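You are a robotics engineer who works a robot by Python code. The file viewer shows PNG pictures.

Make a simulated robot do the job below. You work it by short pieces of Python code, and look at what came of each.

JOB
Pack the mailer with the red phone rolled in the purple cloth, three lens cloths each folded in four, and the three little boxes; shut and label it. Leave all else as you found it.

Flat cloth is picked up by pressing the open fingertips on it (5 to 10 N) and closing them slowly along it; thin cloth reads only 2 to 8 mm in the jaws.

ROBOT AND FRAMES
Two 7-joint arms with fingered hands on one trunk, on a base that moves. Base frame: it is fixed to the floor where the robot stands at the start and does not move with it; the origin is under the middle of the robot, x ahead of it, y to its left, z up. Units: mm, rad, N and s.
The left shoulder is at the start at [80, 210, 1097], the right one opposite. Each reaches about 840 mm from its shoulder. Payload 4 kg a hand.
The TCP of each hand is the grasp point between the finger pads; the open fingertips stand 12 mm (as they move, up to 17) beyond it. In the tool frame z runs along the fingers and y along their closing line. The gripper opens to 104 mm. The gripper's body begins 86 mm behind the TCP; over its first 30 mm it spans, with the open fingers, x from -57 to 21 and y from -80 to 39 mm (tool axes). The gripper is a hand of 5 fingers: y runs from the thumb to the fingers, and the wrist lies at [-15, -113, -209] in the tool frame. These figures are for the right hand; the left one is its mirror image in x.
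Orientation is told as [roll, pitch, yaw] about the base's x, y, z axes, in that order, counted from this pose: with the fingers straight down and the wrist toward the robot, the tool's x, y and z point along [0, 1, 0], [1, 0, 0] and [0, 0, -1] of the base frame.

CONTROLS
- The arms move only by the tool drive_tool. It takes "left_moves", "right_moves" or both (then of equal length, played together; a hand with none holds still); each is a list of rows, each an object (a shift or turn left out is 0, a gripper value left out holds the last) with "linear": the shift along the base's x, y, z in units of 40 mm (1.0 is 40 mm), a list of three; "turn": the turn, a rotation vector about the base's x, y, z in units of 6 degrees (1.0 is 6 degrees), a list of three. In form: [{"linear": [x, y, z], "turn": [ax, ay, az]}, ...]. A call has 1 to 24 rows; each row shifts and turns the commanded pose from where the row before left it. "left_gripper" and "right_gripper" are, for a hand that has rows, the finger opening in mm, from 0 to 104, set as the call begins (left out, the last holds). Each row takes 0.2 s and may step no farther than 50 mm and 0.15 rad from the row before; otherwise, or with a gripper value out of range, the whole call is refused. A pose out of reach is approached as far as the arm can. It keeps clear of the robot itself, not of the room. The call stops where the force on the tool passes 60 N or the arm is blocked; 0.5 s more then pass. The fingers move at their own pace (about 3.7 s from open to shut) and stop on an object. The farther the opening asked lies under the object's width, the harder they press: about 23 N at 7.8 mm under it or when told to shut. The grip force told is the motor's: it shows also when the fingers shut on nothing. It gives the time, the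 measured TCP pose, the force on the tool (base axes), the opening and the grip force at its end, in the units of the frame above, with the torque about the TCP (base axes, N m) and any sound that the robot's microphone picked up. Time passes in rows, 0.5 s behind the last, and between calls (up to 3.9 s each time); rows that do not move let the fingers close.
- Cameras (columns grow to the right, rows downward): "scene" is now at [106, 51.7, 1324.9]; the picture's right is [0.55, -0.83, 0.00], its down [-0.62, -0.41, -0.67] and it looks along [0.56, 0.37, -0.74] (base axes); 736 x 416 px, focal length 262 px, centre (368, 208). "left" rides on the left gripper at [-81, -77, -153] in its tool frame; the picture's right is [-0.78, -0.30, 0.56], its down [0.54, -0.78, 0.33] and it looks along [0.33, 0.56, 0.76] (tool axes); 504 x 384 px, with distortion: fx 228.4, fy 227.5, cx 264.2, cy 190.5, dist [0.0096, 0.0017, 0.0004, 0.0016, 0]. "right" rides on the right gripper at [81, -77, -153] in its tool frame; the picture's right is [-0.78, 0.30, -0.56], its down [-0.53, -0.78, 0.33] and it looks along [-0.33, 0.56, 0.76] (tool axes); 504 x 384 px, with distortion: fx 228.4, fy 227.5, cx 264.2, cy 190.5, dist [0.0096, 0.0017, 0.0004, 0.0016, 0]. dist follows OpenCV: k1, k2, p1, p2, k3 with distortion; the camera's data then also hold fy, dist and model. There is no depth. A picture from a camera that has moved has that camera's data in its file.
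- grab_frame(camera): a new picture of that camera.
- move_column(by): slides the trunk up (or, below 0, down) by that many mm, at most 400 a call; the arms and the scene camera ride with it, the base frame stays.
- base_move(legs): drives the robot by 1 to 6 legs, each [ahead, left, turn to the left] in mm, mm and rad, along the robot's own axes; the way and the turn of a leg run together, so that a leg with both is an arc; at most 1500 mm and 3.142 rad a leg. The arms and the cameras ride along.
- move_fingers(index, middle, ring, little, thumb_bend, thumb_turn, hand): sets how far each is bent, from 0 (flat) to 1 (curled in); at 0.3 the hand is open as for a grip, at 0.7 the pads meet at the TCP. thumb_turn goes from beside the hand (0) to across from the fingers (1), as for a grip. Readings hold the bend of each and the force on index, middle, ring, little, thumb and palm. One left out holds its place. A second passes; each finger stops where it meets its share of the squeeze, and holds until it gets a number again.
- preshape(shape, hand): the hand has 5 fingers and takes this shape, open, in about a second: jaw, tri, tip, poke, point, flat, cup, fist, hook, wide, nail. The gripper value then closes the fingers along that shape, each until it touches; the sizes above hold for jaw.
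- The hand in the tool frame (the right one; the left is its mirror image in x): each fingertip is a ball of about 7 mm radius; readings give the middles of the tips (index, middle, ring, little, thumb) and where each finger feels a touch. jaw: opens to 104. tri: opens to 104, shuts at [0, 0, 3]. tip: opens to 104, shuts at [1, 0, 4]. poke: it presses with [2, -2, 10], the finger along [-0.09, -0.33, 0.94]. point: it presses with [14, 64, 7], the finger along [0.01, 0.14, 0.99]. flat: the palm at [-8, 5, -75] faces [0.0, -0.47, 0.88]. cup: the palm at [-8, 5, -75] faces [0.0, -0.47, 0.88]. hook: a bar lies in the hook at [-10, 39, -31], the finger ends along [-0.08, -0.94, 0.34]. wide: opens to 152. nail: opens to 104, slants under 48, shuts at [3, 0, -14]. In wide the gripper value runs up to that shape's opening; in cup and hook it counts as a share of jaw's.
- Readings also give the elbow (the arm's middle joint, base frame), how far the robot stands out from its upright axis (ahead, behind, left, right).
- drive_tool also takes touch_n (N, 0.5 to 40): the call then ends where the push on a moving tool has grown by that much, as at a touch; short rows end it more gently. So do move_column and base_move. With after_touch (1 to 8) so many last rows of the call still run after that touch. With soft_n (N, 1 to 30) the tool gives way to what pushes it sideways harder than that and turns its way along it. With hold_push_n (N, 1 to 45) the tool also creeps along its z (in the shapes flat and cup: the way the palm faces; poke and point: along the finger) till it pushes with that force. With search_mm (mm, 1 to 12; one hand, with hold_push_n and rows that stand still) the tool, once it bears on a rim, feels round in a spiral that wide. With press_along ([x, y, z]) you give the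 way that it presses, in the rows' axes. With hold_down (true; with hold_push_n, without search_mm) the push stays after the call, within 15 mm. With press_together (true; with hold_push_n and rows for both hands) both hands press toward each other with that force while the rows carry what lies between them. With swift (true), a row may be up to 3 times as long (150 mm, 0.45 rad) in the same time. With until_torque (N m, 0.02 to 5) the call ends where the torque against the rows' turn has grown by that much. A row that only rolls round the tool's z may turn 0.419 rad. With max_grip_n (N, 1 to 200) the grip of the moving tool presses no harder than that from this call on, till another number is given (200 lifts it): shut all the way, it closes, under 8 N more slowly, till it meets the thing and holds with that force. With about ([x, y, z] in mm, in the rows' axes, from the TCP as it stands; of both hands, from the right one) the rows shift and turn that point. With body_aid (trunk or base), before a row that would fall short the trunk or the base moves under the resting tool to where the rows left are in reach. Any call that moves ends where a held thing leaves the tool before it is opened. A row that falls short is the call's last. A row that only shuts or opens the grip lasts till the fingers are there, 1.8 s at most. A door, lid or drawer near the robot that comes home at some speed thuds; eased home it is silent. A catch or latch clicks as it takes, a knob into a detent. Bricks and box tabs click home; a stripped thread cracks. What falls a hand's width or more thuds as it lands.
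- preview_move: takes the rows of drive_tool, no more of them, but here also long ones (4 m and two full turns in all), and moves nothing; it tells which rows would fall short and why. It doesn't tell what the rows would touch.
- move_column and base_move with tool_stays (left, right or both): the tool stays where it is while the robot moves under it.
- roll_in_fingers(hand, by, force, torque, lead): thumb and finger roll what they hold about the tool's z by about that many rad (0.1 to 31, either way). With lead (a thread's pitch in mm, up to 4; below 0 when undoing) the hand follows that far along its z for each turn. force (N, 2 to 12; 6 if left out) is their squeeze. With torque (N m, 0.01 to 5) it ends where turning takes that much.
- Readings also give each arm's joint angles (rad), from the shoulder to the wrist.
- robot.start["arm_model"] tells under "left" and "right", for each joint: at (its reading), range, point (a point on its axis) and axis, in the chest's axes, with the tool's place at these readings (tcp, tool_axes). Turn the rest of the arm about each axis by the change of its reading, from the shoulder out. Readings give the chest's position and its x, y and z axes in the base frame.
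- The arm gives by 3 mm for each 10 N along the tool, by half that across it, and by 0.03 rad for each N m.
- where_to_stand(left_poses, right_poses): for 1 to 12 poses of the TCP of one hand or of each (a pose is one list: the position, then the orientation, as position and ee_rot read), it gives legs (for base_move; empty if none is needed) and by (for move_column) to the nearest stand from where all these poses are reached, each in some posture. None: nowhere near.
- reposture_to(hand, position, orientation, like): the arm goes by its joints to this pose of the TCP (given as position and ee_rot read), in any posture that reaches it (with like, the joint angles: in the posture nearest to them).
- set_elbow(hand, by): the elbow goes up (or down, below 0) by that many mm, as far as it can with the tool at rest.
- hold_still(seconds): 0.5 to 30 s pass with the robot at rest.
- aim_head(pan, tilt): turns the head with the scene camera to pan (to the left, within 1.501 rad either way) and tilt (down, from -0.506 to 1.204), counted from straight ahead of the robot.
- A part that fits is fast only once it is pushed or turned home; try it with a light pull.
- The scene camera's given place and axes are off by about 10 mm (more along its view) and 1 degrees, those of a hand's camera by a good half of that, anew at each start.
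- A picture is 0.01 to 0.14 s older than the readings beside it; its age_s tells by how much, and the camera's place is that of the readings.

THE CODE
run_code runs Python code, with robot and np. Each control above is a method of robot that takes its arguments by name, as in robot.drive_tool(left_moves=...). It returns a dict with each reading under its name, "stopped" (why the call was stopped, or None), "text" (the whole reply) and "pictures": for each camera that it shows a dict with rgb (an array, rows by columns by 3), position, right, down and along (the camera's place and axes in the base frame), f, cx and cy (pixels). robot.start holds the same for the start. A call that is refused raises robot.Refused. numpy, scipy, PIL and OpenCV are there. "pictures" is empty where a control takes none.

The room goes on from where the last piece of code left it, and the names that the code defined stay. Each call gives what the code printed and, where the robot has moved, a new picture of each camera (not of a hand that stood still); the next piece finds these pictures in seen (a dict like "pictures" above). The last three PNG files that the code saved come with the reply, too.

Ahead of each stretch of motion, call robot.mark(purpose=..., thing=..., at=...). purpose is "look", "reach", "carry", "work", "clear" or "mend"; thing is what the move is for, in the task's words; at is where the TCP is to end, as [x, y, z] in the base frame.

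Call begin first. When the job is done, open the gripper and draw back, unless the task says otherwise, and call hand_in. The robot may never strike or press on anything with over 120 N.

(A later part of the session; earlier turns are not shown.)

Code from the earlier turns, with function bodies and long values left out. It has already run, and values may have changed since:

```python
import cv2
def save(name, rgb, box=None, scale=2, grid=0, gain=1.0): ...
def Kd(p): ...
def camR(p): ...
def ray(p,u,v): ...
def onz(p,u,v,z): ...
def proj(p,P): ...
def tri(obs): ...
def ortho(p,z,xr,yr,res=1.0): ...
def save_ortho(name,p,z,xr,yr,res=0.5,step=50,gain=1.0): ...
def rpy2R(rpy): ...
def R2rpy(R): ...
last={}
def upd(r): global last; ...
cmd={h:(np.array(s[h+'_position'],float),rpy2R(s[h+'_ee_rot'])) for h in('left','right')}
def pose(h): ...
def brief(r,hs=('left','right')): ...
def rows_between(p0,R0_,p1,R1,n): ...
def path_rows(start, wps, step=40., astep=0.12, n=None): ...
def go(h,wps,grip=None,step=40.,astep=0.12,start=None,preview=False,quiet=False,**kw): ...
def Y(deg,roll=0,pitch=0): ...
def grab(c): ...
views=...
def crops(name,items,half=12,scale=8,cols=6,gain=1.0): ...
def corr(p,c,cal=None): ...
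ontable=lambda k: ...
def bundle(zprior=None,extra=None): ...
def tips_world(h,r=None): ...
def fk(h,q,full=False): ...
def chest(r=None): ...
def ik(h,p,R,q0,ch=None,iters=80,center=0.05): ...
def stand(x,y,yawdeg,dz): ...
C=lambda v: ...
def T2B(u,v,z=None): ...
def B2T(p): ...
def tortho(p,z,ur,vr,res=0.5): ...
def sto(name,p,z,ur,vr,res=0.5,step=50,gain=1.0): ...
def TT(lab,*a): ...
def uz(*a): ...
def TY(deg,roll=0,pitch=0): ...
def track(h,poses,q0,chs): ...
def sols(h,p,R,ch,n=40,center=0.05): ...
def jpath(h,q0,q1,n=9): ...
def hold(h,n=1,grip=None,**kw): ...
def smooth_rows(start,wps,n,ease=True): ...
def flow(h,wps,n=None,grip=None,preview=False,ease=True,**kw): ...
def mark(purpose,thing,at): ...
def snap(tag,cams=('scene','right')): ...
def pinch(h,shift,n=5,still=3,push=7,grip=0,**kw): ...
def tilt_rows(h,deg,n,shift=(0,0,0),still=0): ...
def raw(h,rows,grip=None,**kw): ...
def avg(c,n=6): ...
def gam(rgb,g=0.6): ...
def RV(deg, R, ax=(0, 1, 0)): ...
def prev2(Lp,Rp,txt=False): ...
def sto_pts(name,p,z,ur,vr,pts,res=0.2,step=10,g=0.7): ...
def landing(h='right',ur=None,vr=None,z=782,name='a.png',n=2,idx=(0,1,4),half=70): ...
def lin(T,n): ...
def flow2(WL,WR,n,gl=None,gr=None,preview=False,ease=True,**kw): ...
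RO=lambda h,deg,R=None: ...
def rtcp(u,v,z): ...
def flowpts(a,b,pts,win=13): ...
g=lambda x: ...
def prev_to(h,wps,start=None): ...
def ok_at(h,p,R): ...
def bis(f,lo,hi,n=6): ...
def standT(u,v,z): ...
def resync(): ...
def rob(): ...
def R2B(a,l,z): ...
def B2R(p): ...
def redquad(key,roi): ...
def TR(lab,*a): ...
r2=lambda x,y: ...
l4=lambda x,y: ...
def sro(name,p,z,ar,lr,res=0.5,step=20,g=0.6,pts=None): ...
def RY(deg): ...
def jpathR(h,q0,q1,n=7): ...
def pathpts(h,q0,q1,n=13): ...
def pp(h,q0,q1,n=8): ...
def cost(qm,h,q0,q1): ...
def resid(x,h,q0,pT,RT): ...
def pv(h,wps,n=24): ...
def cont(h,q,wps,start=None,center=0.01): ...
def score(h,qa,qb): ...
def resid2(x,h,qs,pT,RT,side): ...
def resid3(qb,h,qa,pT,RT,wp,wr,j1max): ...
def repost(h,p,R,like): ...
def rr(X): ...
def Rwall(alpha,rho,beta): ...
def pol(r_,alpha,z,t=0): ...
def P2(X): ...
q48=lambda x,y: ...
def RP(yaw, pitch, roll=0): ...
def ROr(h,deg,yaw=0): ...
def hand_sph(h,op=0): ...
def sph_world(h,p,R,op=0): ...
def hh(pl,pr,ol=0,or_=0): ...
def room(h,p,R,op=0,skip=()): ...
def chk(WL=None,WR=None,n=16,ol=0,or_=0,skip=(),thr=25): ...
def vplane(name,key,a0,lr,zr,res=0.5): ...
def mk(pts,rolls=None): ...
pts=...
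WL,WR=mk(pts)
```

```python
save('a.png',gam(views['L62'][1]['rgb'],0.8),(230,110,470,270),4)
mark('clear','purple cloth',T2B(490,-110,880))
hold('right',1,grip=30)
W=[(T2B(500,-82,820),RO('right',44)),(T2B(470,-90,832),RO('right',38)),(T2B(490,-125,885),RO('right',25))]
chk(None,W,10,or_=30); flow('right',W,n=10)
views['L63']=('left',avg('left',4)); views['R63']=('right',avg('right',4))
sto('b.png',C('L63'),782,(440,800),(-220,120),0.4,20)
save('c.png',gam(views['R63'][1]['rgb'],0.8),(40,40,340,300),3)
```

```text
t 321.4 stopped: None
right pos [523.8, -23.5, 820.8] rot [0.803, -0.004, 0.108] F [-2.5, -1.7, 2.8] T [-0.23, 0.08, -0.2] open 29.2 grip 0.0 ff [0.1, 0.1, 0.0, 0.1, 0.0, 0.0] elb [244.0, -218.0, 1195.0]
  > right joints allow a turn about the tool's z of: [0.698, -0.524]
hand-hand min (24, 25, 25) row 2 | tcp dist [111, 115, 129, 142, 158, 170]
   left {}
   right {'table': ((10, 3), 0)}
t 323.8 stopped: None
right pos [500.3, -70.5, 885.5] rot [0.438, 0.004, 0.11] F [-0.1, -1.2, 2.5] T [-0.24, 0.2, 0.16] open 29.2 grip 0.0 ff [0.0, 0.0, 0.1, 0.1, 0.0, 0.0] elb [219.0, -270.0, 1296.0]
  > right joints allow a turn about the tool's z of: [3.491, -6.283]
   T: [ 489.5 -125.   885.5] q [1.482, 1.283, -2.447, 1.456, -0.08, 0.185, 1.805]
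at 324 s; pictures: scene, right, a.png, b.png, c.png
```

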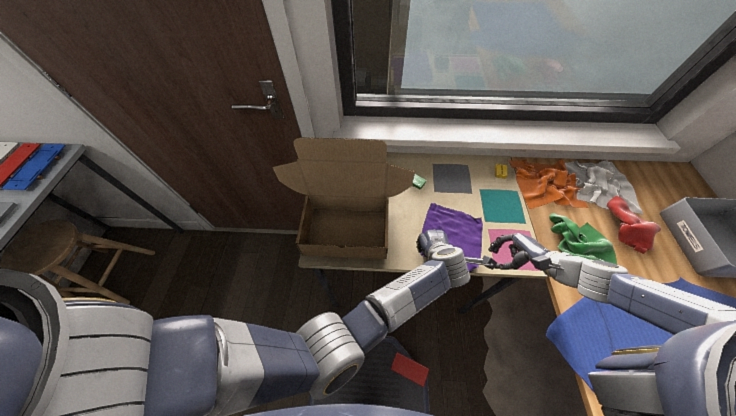

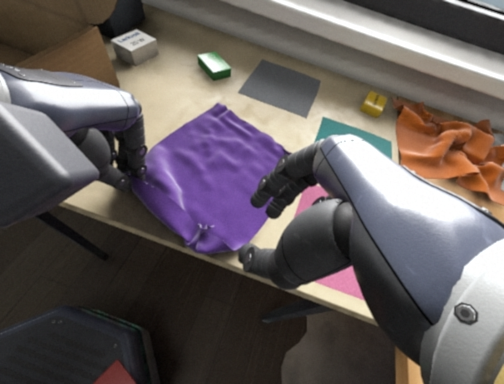

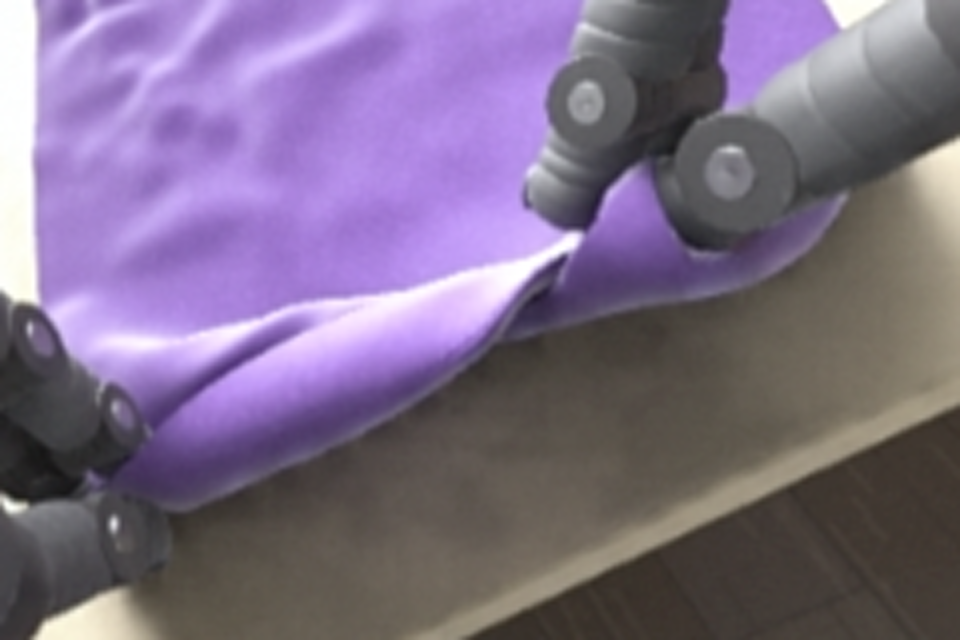

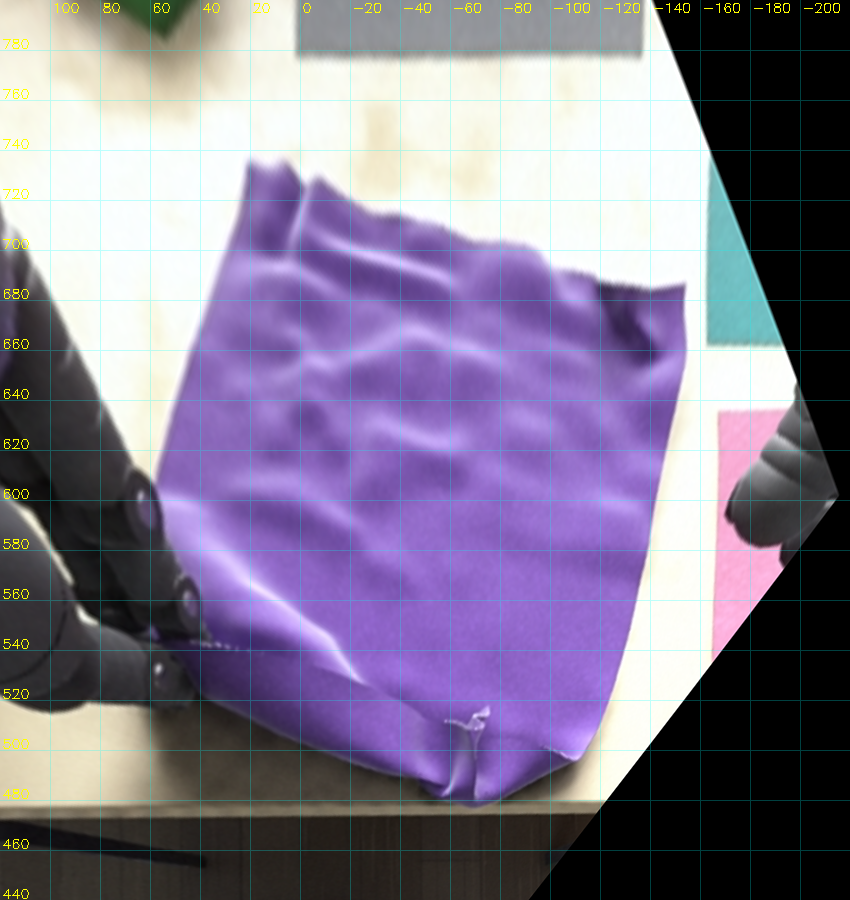

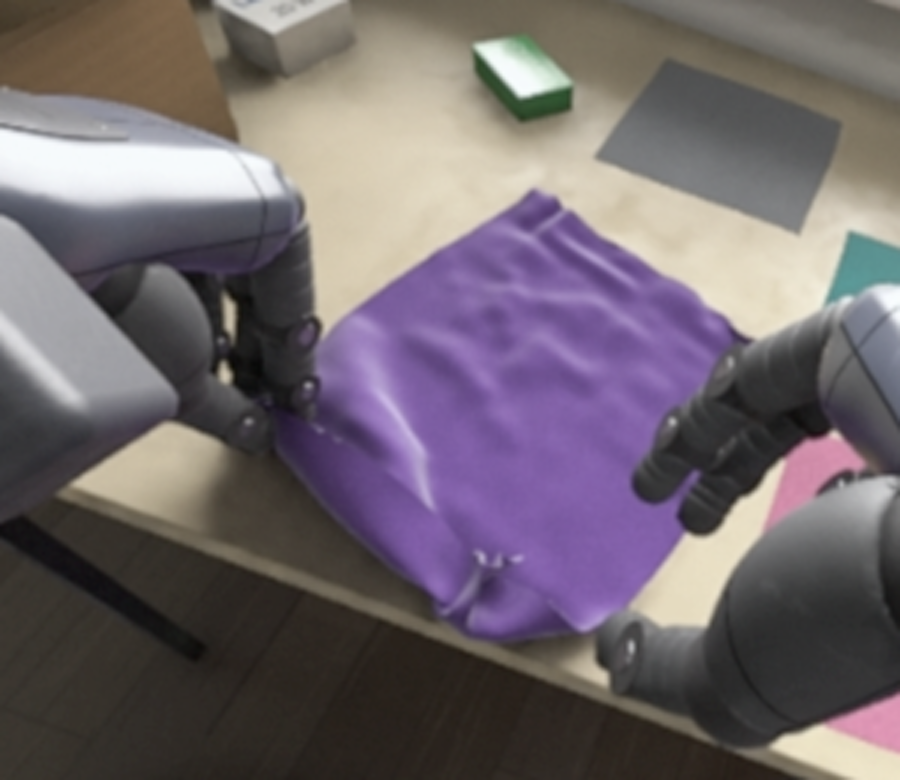

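```python
mark('carry','purple cloth',T2B(505,52,798))
flow('left',[(T2B(508,46,808),TY(-8)),(T2B(503,54,798),TY(-12))],n=5)
mark('clear','purple cloth',T2B(440,90,850))
hold('left',2,grip=34)
W=[(T2B(494,58,812),TY(-12)),(T2B(470,70,838),TY(-14)),(T2B(430,110,860),TY(-20))]
chk(W,None,8,ol=34,or_=30); flow('left',W,n=8)
views['L64']=('left',avg('left',4)); views['R64']=('right',avg('right',4)); views['S64']=('scene',avg('scene',4))
sto('b.png',C('R64'),782,(440,800),(-220,120),0.4,20)
sto('a.png',C('L64'),782,(440,800),(-220,120),0.4,20)
```

```text
t 325.4 stopped: None
left pos [493.8, 109.3, 799.3] rot [0.002, -0.007, -0.098] F [0.8, 0.8, 1.4] T [0.0, 0.18, -0.09] open 0.0 grip 7.1 ff [0.0, 0.0, 0.1, 0.0, 0.1, 0.0] elb [171.0, 341.0, 1084.0]
  > left joints allow a turn about the tool's z of: [0.349, -0.873]
   T: [502.8  54.5 799.3] q [-1.203, 0.414, 0.393, 0.862, 2.409, 0.803, -2.143]
t 327.1 stopped: None
left pos [493.9, 109.5, 799.4] rot [0.002, -0.007, -0.096] F [0.9, 0.8, 1.4] T [0.0, 0.19, -0.11] open 33.1 grip 0.2 ff [0.0, 0.0, 0.0, 0.0, 0.0, 0.0] elb [171.0, 340.0, 1084.0]
  > left joints allow a turn about the tool's z of: [0.349, -0.873]
hand-hand min (86, 25, 25) row 2 | tcp dist [199, 197, 204, 225, 244]
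   left {'table': ((7, 0), 0)}
   right {}
t 329.2 stopped: None
left pos [415.5, 156.1, 861.1] rot [0.0, -0.005, -0.241] F [0.7, 0.1, 1.5] T [0.03, 0.05, 0.05] open 33.1 grip 0.1 ff [0.0, 0.0, 0.0, 0.0, 0.1, 0.0] elb [123.0, 438.0, 1066.0]
  > left joints allow a turn about the tool's z of: [0.175, -5.585]
   T: [430.1 109.6 861.1] q [-1.354, 0.049, 0.332, 1.473, 2.665, 1.031, -2.323]
at 329 s; pictures: scene, left, b.png, a.png
```

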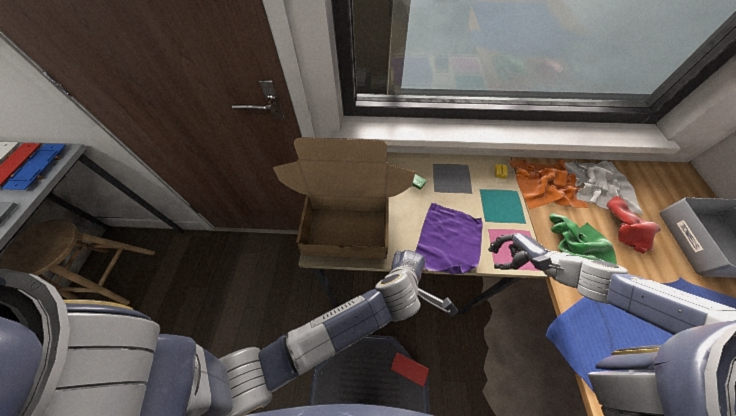

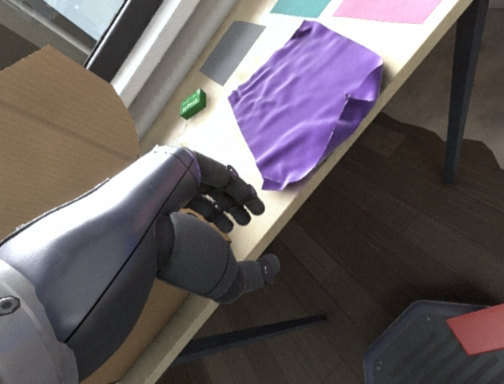

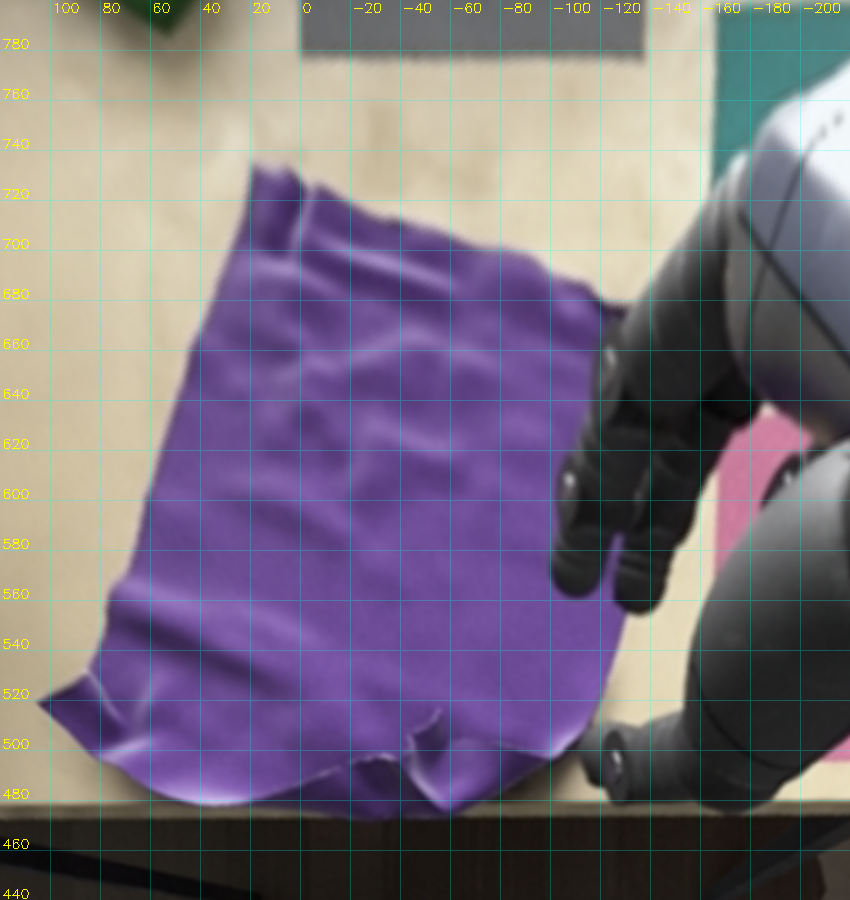

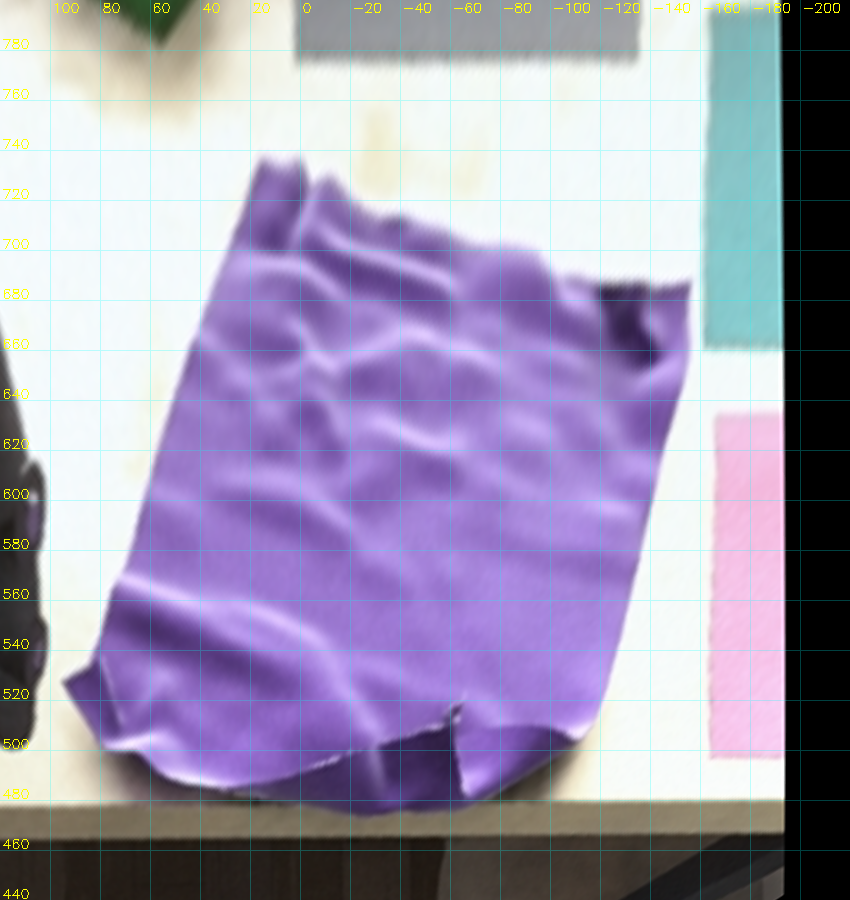

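```python
WL=[(R2B(290,20,875),RY(-28)),(R2B(260,140,880),RY(-35))]
WR=[(R2B(340,-290,880),ROr('right',10,55)),(R2B(270,-230,810),RY(110)),(R2B(200,-195,745),RY(150))]
chk(WL,WR,22,ol=34,or_=90); flow2(WL,WR,22,preview=True)
print(pv('left',WL,12)); print(pv('right',WR,22))
```

```text
hand-hand min (142, 25, 25) row 0 | tcp dist [244, 252, 262, 271, 280, 287, 293, 302, 315, 331, 352, 366]
   left {}
   right {}
max step 19 mm 0.128 rad: left hand would fall short: row 12 (row 12: joint 5 at its end (1 is at the shoulder); short by 9.0 mm and 0.017 rad; another posture of the arm reaches the last pose; with body_aid the robot looks for a place from which the rows are in reach)
left fingertips at the last pose, as now bent (base frame): [[335.0, 370.0, 877.0], [344.0, 384.0, 877.0], [352.0, 399.0, 881.0], [361.0, 412.0, 893.0], [296.0, 399.0, 877.0]]
right fingertips at the last pose, as now bent (base frame): [[267.0, 48.0, 742.0], [275.0, 64.0, 742.0], [308.0, 67.0, 801.0], [313.0, 77.0, 808.0], [312.0, 38.0, 743.0]]
left hand would fall short: row 7 (row 7: joint 5 at its end (1 is at the shoulder); short by 21.0 mm and 0.017 rad; another posture of the arm reaches the last pose; wit
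every row is in reach
at 329 s; pictures: scene
```

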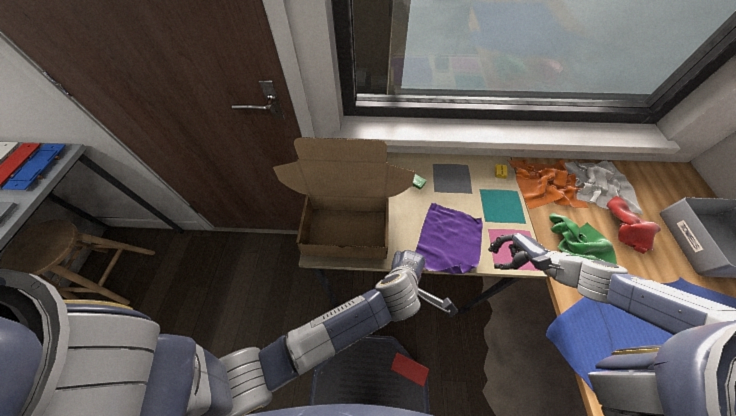

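```python
for pos,R in (((270,140,900),RY(0)),((270,140,900),RY(15)),((280,120,920),RY(-10)),((270,150,880),RP(-10,15)),((270,150,880),ROr('left',-15,0)),((270,140,860),RP(-70,35))):
    print(pos,pv('left',[(R2B(*pos),R)],14))
for s in sols('left',R2B(280,180,900),RY(-20),chest(),n=30)[:8]: print(round(s[0],2),s[1],np.round(s[2],2).tolist(),B2R(s[3]),score('left',np.array(last['left_joint angles']),s[2]))
```

```text
(270, 140, 900) every row is in reach
(270, 140, 900) every row is in reach
(280, 120, 920) every row is in reach
(270, 150, 880) every row is in reach
(270, 150, 880) every row is in reach
(270, 140, 860) every row is in reach
0.5 2 [0.24, -0.65, 0.01, 2.05, 0.46, -0.9, -0.79] [-111.4  159.  1139.8] (np.float64(553.2208167785635), [280.0, -100.0, 861.0], [491.0, 180.0, 1015.0], [275.0, 233.0, 1109.0])
0.42 2 [-0.52, -0.73, 0.31, 2.05, 0.32, -0.71, -0.17] [-109.4  305.7 1156.5] (np.float64(516.6586580736587), [280.0, -100.0, 861.0], [461.0, 180.0, 1013.0], [255.0, 233.0, 1109.0])
0.19 5 [0.69, -0.67, -0.17, 2.05, -2.67, 1.02, 2.05] [ -78.    80.  1143.8] (np.float64(1033.057195906074), [280.0, -100.0, 861.0], [503.0, 180.0, 1233.0], [281.0, 233.0, 1109.0])
at 329 s; pictures: scene
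```

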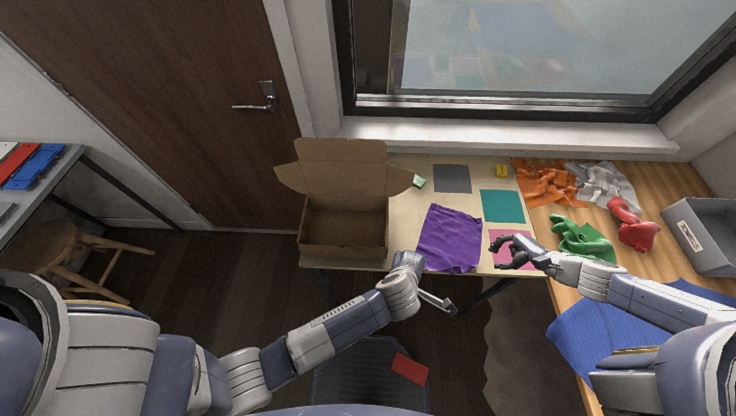

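```python
WL=[(R2B(265,150,870),RP(-70,30))]
chk(WL,WR,22,ol=34,or_=90)
if flow2(WL,WR,22,preview=True):
    mark('mend','red phone',R2B(130,-175,345))
    r=upd(robot.preshape(shape='jaw',hand='right'))
    flow2(WL,WR,22,gr=90)
    print(B2T(last['right_elbow']),B2R(last['right_elbow']),B2R(last['left_elbow']),last['stands out'])
```

```text
hand-hand min (142, 25, 25) row 0 | tcp dist [244, 253, 265, 275, 285, 293, 300, 309, 322, 338, 359, 373]
   left {}
   right {}
max step 19 mm 0.128 rad: every row is in reach
t 335.8 stopped: None
left pos [320.3, 397.2, 870.8] rot [-0.002, -0.524, -1.117] F [0.8, -0.8, 2.6] T [0.51, -0.03, 0.14] open 33.1 grip 0.0 ff [0.0, 0.0, 0.0, 0.0, 0.0, 0.0] elb [19.0, 648.0, 1186.0]
right pos [291.5, 47.3, 746.2] rot [0.0, -0.003, 2.721] F [2.3, 0.8, 2.0] T [-0.08, 0.27, 0.2] open 90.8 grip 0.1 ff [0.0, 0.1, 0.0, 0.0, 0.1, 0.0] elb [310.0, -170.0, 1176.0]
  > left joints allow a turn about the tool's z of: [2.443, -4.014]
  > right joints allow a turn about the tool's z of: [1.047, -2.094]
   left T: [362.  359.7 870.8] q [-1.241, -0.867, 0.63, 1.478, 2.36, -0.813, -2.222]
   right T: [294.9  15.  746.2] q [0.998, 0.827, -2.44, 1.216, -1.503, 0.969, 0.892]
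[ 289.5 -203.  1176. ] [ 195.9 -412.4 1176. ] [  -9.4  431.2 1186. ] [360.0, 270.0, 500.0, 480.0]
at 336 s; pictures: scene, right, left
```

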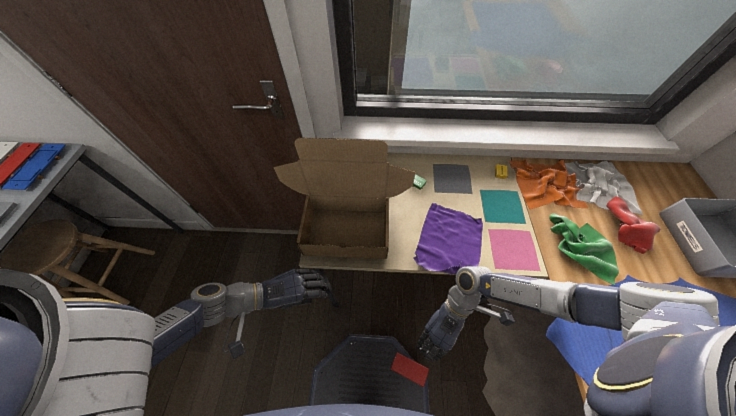

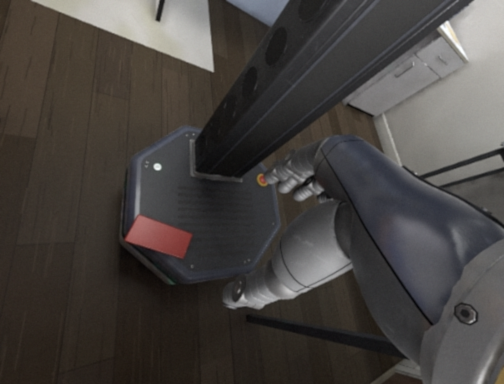

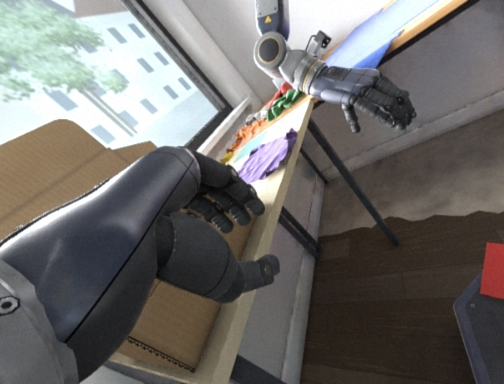

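```python
r=upd(robot.move_column(by=-400)); brief(r); resync(); cmd['right']=(cmd['right'][0],RY(150))
views['R65']=('right',avg('right',8)); views['L65']=('left',avg('left',8)); views['S65']=('scene',avg('scene',8))
sro('a.png',C('R65'),258.4,(20,320),(-300,0),0.4)
def phone_fit(key,z,roi=None):
    c=redquad(key,roi or (0,0,views[key][1]['rgb'].shape[1],views[key][1]['rgb'].shape[0])); p=C(key)
    X=np.array([B2R(onz(p,a,b,z)) for a,b in c[::4]])[:,:2]; return cv2.minAreaRect(X.astype(np.float32))
print(phone_fit('R65',258.4))
```

```text
t 341.2 stopped: None
left pos [320.1, 397.3, 471.9] rot [-0.002, -0.524, -1.117] F [-0.3, 0.5, 1.4] T [-0.05, -0.07, 0.03] open 33.1 grip 0.1 ff [0.1, 0.0, 0.1, 0.1, 0.0, 0.0] elb [20.0, 650.0, 787.0]
right pos [291.1, 47.1, 346.8] rot [0.0, -0.003, 2.721] F [-0.3, -0.2, 0.6] T [-0.04, 0.01, 0.13] open 90.8 grip 0.0 ff [0.0, 0.0, 0.1, 0.1, 0.0, 0.0] elb [310.0, -170.0, 776.0]
((76.62728881835938, -135.2735595703125), (813.3104858398438, 473.27203369140625), 10.162423133850098)
at 341 s; pictures: scene, right, left, a.png
```

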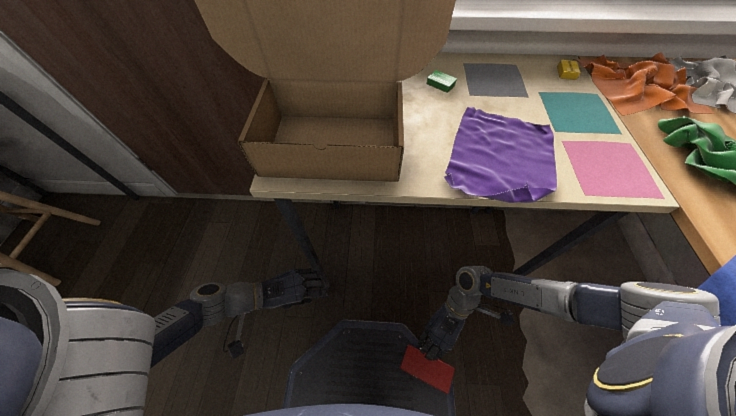

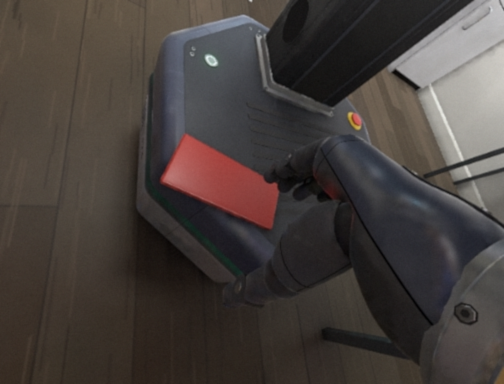

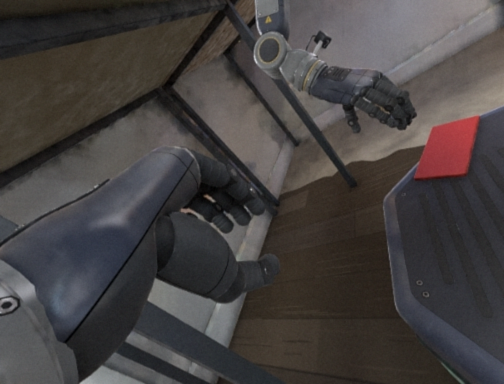

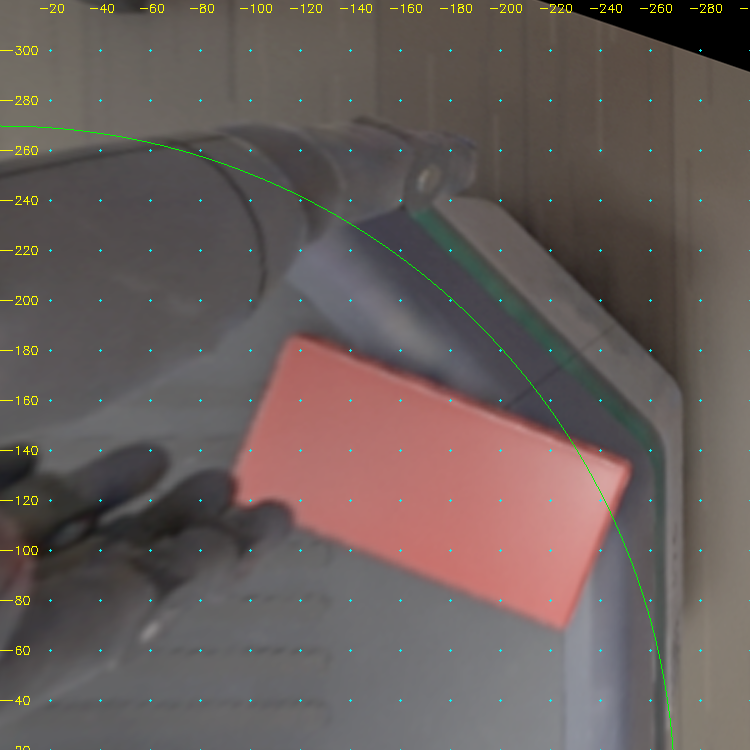

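```python
R159=RY(159)
mark('reach','red phone',R2B(126.5,-171,265))
W=[(R2B(135,-175,305),RY(157)),(R2B(126.5,-171,280),R159),(R2B(126.5,-171,265),R159)]
flow('right',W,n=9)
r=hold('right',7,grip=55,max_grip_n=7)
print(B2R(pose('right')[0]),r['right_fingertips'],r.get('right_touch'))
zr=pose('right')[0][2]
W=[(R2B(185,-135,zr),RY(115)),(R2B(235,-85.5,zr),RY(70))]
cmd['right']=(pose('right')[0],R159); flow('right',W,n=18,preview=True)
views['R66']=('right',avg('right',6)); save('r.png',gam(views['R66'][1]['rgb'],0.6),(100,80,420,350),3)
```

```text
t 343.4 stopped: None
right pos [216.2, 63.1, 266.5] rot [0.0, 0.0, 2.875] F [0.6, -1.1, 1.6] T [0.09, 0.0, 0.01] open 90.8 grip 0.0 ff [0.0, 0.0, 0.1, 0.1, 0.0, 0.0] elb [275.0, -121.0, 719.0]
  > right joints allow a turn about the tool's z of: [0.524, -2.443]
   T: [221.8  39.  266.5] q [0.984, 0.552, -2.52, 0.951, -1.655, 0.881, 0.77]
t 345.9 stopped: None
right pos [215.5, 63.3, 268.5] rot [-0.002, -0.005, 2.875] F [1.0, -0.5, 8.2] T [0.02, 0.21, 0.02] open 53.2 grip 0.9 ff [2.2, 3.2, 0.0, 0.1, 2.5, 0.0] elb [275.0, -122.0, 720.0]
  > right joints allow a turn about the tool's z of: [0.524, -2.443]
[ 125.9 -170.7  268.5] [[5.6, 34.0, 4.3], [-11.2, 36.0, 4.3], [-27.0, 29.3, 0.1], [-43.1, 31.5, -11.1], [-0.6, -34.1, 3.2]] [[5.6, 34.1, 9.8], [-10.5, 34.4, 10.9], None, None, [0.2, -34.1, 9.8]]
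18 rows, max step 9 mm 0.093 rad: every row is in reach
at 346 s; pictures: scene, right, r.png
```

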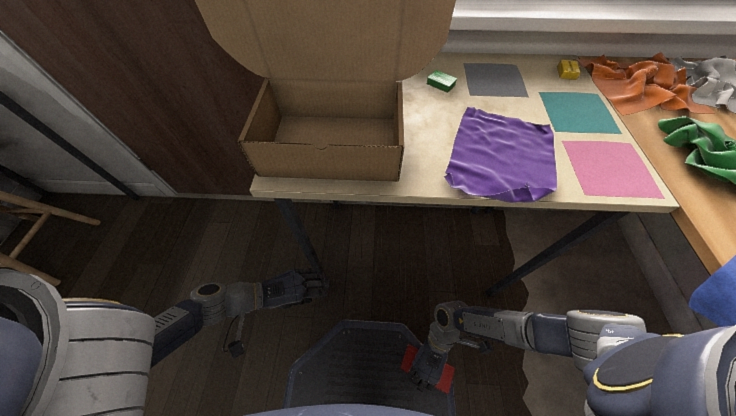

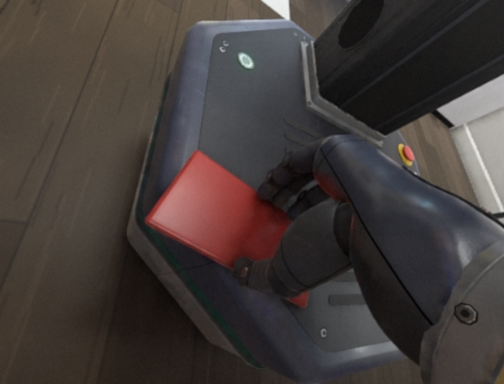

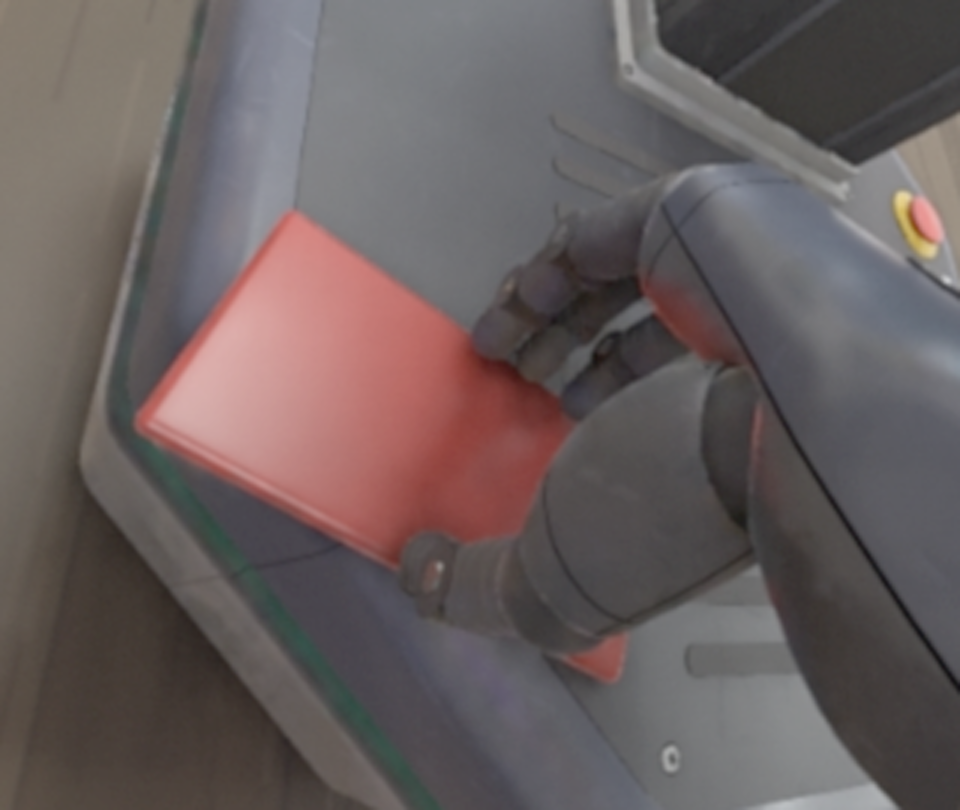

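```python
mark('mend','red phone',R2B(126.5,-171,264))
cmd['right']=(R2B(126.5,-171,268),R159)
hold('right',4,grip=82)
flow('right',[(R2B(126.5,-171,263),R159)],n=3)
print(B2R(pose('right')[0]),B2R(tips_world('right')))
r=hold('right',4,grip=66,max_grip_n=5)
print(B2R(pose('right')[0]),r['right_fingertips'],r.get('right_touch'))
views['R67']=('right',avg('right',6)); sro('a.png',C('R67'),258.4,(20,320),(-300,0),0.4,pts=B2R(tips_world('right'))[[0,1,4]])
```

```text
t 347.8 stopped: None
right pos [215.7, 63.5, 268.4] rot [0.0, -0.005, 2.875] F [1.3, -1.9, 1.7] T [0.16, 0.11, -0.07] open 84.1 grip 0.1 ff [0.0, 0.1, 0.1, 0.0, 0.0, 0.0] elb [275.0, -121.0, 720.0]
  > right joints allow a turn about the tool's z of: [0.349, -2.443]
t 348.5 stopped: None
right pos [215.6, 63.4, 266.4] rot [0.0, -0.005, 2.875] F [-0.2, -1.2, 2.7] T [0.04, -0.25, -0.03] open 84.1 grip 0.1 ff [0.0, 0.0, 0.0, 0.0, 0.0, 0.1] elb [275.0, -120.0, 719.0]
  > right joints allow a turn about the tool's z of: [0.524, -2.443]
   T: [221.3  39.4 266.4] q [0.981, 0.55, -2.517, 0.946, -1.649, 0.887, 0.764]
[ 126.  -170.6  266.4] [[  79.2 -158.4  262.8]
 [  85.1 -142.6  262.4]
 [  91.7 -127.7  266.8]
 [  96.6 -112.8  281.7]
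 [ 172.4 -188.3  262.3]]
t 350.6 stopped: None
right pos [215.6, 63.5, 266.9] rot [0.0, -0.007, 2.875] F [-0.5, -1.0, 4.6] T [0.04, -0.22, -0.02] open 64.0 grip 0.6 ff [0.7, 0.9, 0.0, 0.0, 1.0, 0.1] elb [275.0, -120.0, 719.0]
  > right joints allow a turn about the tool's z of: [0.524, -2.443]
[ 126.  -170.5  266.9] [[6.2, 39.2, 4.8], [-11.3, 37.7, 4.9], [-27.1, 33.0, 0.1], [-43.3, 35.1, -12.6], [0.3, -39.5, 3.5]] [[5.8, 34.1, 8.7], [-10.5, 34.9, 8.6], None, None, [0.1, -35.6, 8.6]]
at 351 s; pictures: scene, right, a.png
```

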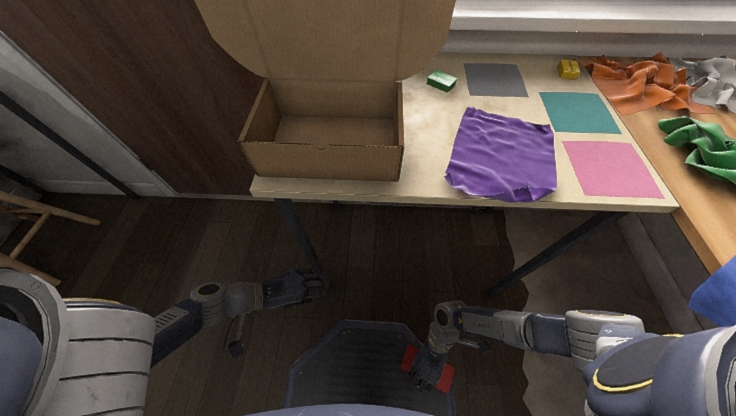

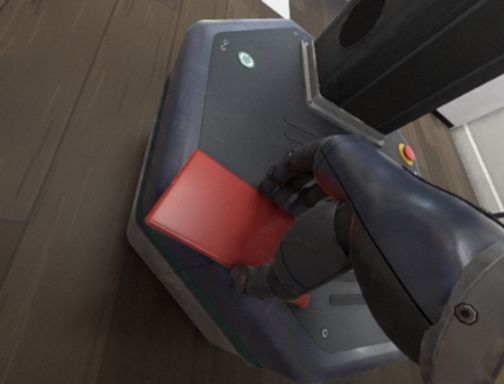

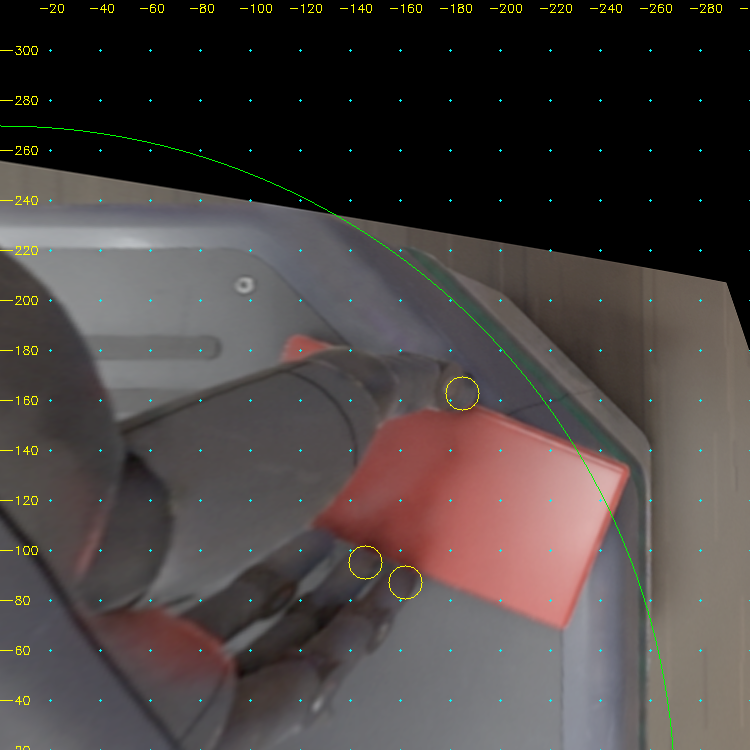

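```python
zr=266.4; cmd['right']=(R2B(126,-170.5,zr),R159)
W=[(R2B(180,-140,zr),RY(125)),(R2B(208,-108,zr),RY(92))]
mark('carry','red phone',R2B(235,-85,zr))
r=flow('right',W,n=15,grip=62,max_grip_n=6)
print(B2R(pose('right')[0]),r['right_fingertips'],r.get('right_touch'))
views['R68']=('right',avg('right',6)); views['L68']=('left',avg('left',6)); views['S68']=('scene',avg('scene',6))
sro('a.png',C('R68'),258.4,(100,340),(-220,20),0.35,pts=B2R(tips_world('right'))[[0,1,4]])
sro('b.png',C('L68'),258.4,(100,340),(-220,20),0.35,pts=B2R(tips_world('right'))[[0,1,4]])
```

```text
t 354.0 stopped: None
right pos [290.1, 132.8, 268.0] rot [-0.004, -0.005, 1.721] F [-0.6, -4.1, 5.3] T [0.22, 0.19, 0.31] open 62.7 grip 2.9 ff [0.0, 5.9, 0.0, 0.1, 5.4, 0.0] elb [204.0, -132.0, 708.0]
  > right joints allow a turn about the tool's z of: [0.0, -4.189]
   T: [302.9 100.2 268. ] q [1.405, 0.478, -2.508, 0.977, -1.41, 0.497, 1.19]
[ 207.3 -109.2  268. ] [[5.9, 34.6, 4.0], [-9.4, 39.4, 3.9], [-27.2, 30.6, -0.3], [-43.2, 32.8, -11.9], [-1.1, -42.0, 3.1]] [None, [-11.8, 37.0, 11.0], None, None, [1.9, -45.8, 10.2]]
at 354 s; pictures: scene, right, a.png, b.png
```

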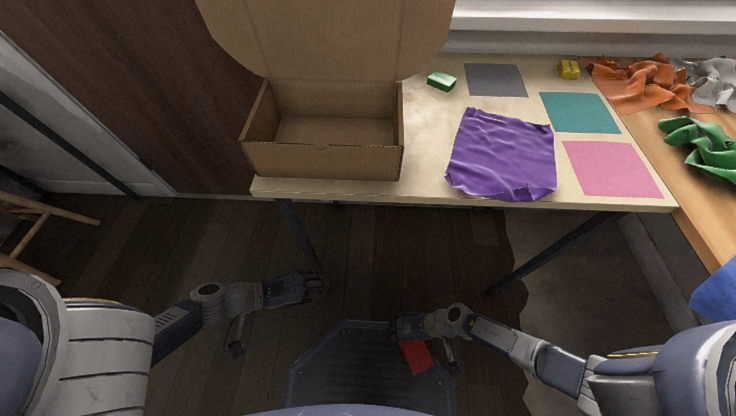

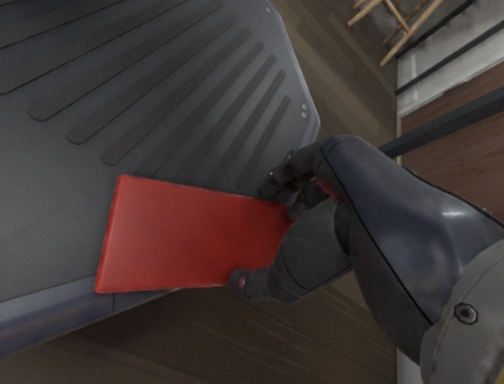

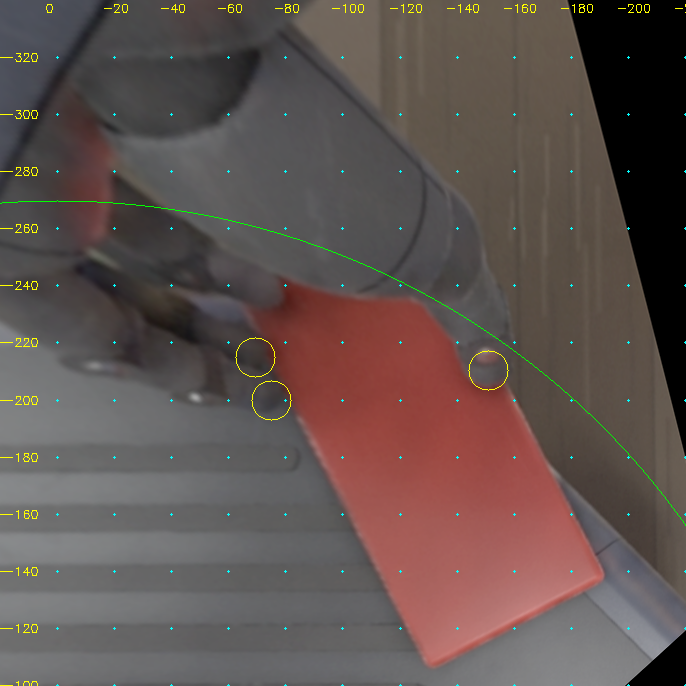

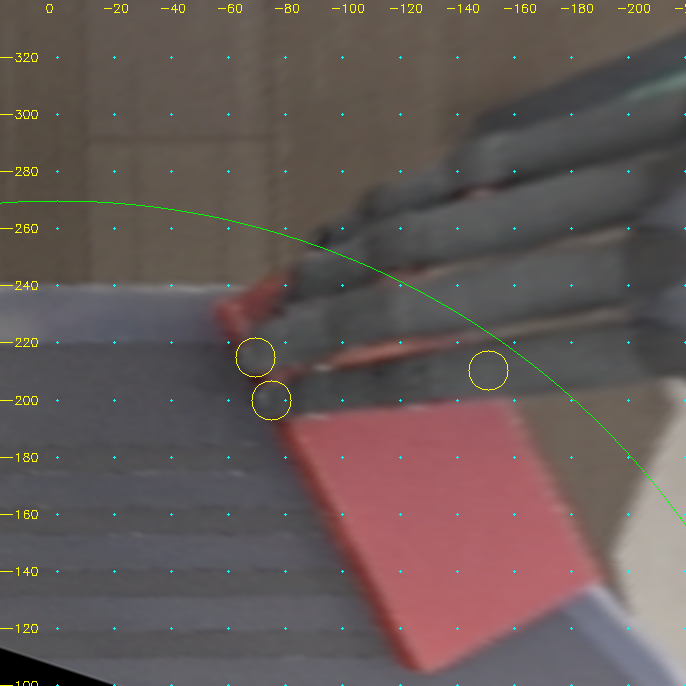

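```python
def rel2(c,hd,s,w): 
    a=np.radians(hd); return np.array(c)+s*np.array([np.cos(a),np.sin(a)])+w*np.array([-np.sin(a),np.cos(a)])
pc_=(186.7,-126.2); hd=28.5
t0_=rel2(pc_,hd,-52,12); print(t0_)
WR=[(R2B(208,-110,290),RY(92)),(R2B(260,-200,345),RY(95)),(R2B(300,-290,380),RY(90))]
WL=[(R2B(250,130,440),RP(-68,22)),(R2B(190,10,370),RP(-64,5)),(R2B(t0_[0],t0_[1]+10,315),RY(-61.5))]
cmd['right']=(pose('right')[0],RY(92))
chk(WL,WR,18,ol=104,or_=70,skip=('table',)); ok=flow2(WL,WR,18,preview=True)
if ok:
    mark('mend','red phone',R2B(t0_[0],t0_[1],266))
    flow2(WL,WR,18,gl=104)
    views['R69']=('right',avg('right',6)); views['L69']=('left',avg('left',6))
    sro('a.png',C('R69'),258.4,(60,320),(-240,40),0.35)
    sro('b.png',C('L69'),258.4,(60,320),(-240,40),0.35,pts=B2R(tips_world('left'))[[0,1,4]])
```

```text
[ 135.3 -140.5]
hand-hand min (70, 8, 6) row 12 | tcp dist [335, 298, 262, 238, 224, 218, 216, 221, 231, 238]
   left {}
   right {}
max step 23 mm 0.065 rad: every row is in reach
t 355.3 stopped: stopped in row 3 (right hand): the held thing left the tool; the commanded pose is now the measured one
left pos [309.3, 376.3, 442.0] rot [-0.002, -0.401, -1.086] F [0.6, -0.5, 1.2] T [0.22, -0.01, -0.12] open 96.9 grip 0.0 ff [0.0, 0.0, 0.0, 0.0, 0.0, 0.1] elb [27.0, 650.0, 782.0]
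right pos [292.6, 132.0, 293.7] rot [-0.002, -0.005, 1.714] F [-0.1, 0.2, 2.5] T [-0.22, 0.01, 0.0] open 61.0 grip 0.1 ff [0.1, 0.0, 0.0, 0.0, 0.0, 0.0] elb [212.0, -153.0, 722.0]
  > left joints allow a turn about the tool's z of: [2.618, -2.269]
  > right joints allow a turn about the tool's z of: [0.0, -4.014]
  > stopped in row 3 (right hand): the held thing left the tool; the commanded pose is now the measured one
   left T: [348.7 340.1 442. ] q [-1.265, -0.853, 0.524, 1.529, 2.279, -0.581, -2.154]
   right T: [305.3  99.1 293.7] q [1.4, 0.565, -2.557, 1.124, -1.482, 0.464, 1.354]
at 356 s; pictures: scene, right, left, a.png, b.png
```

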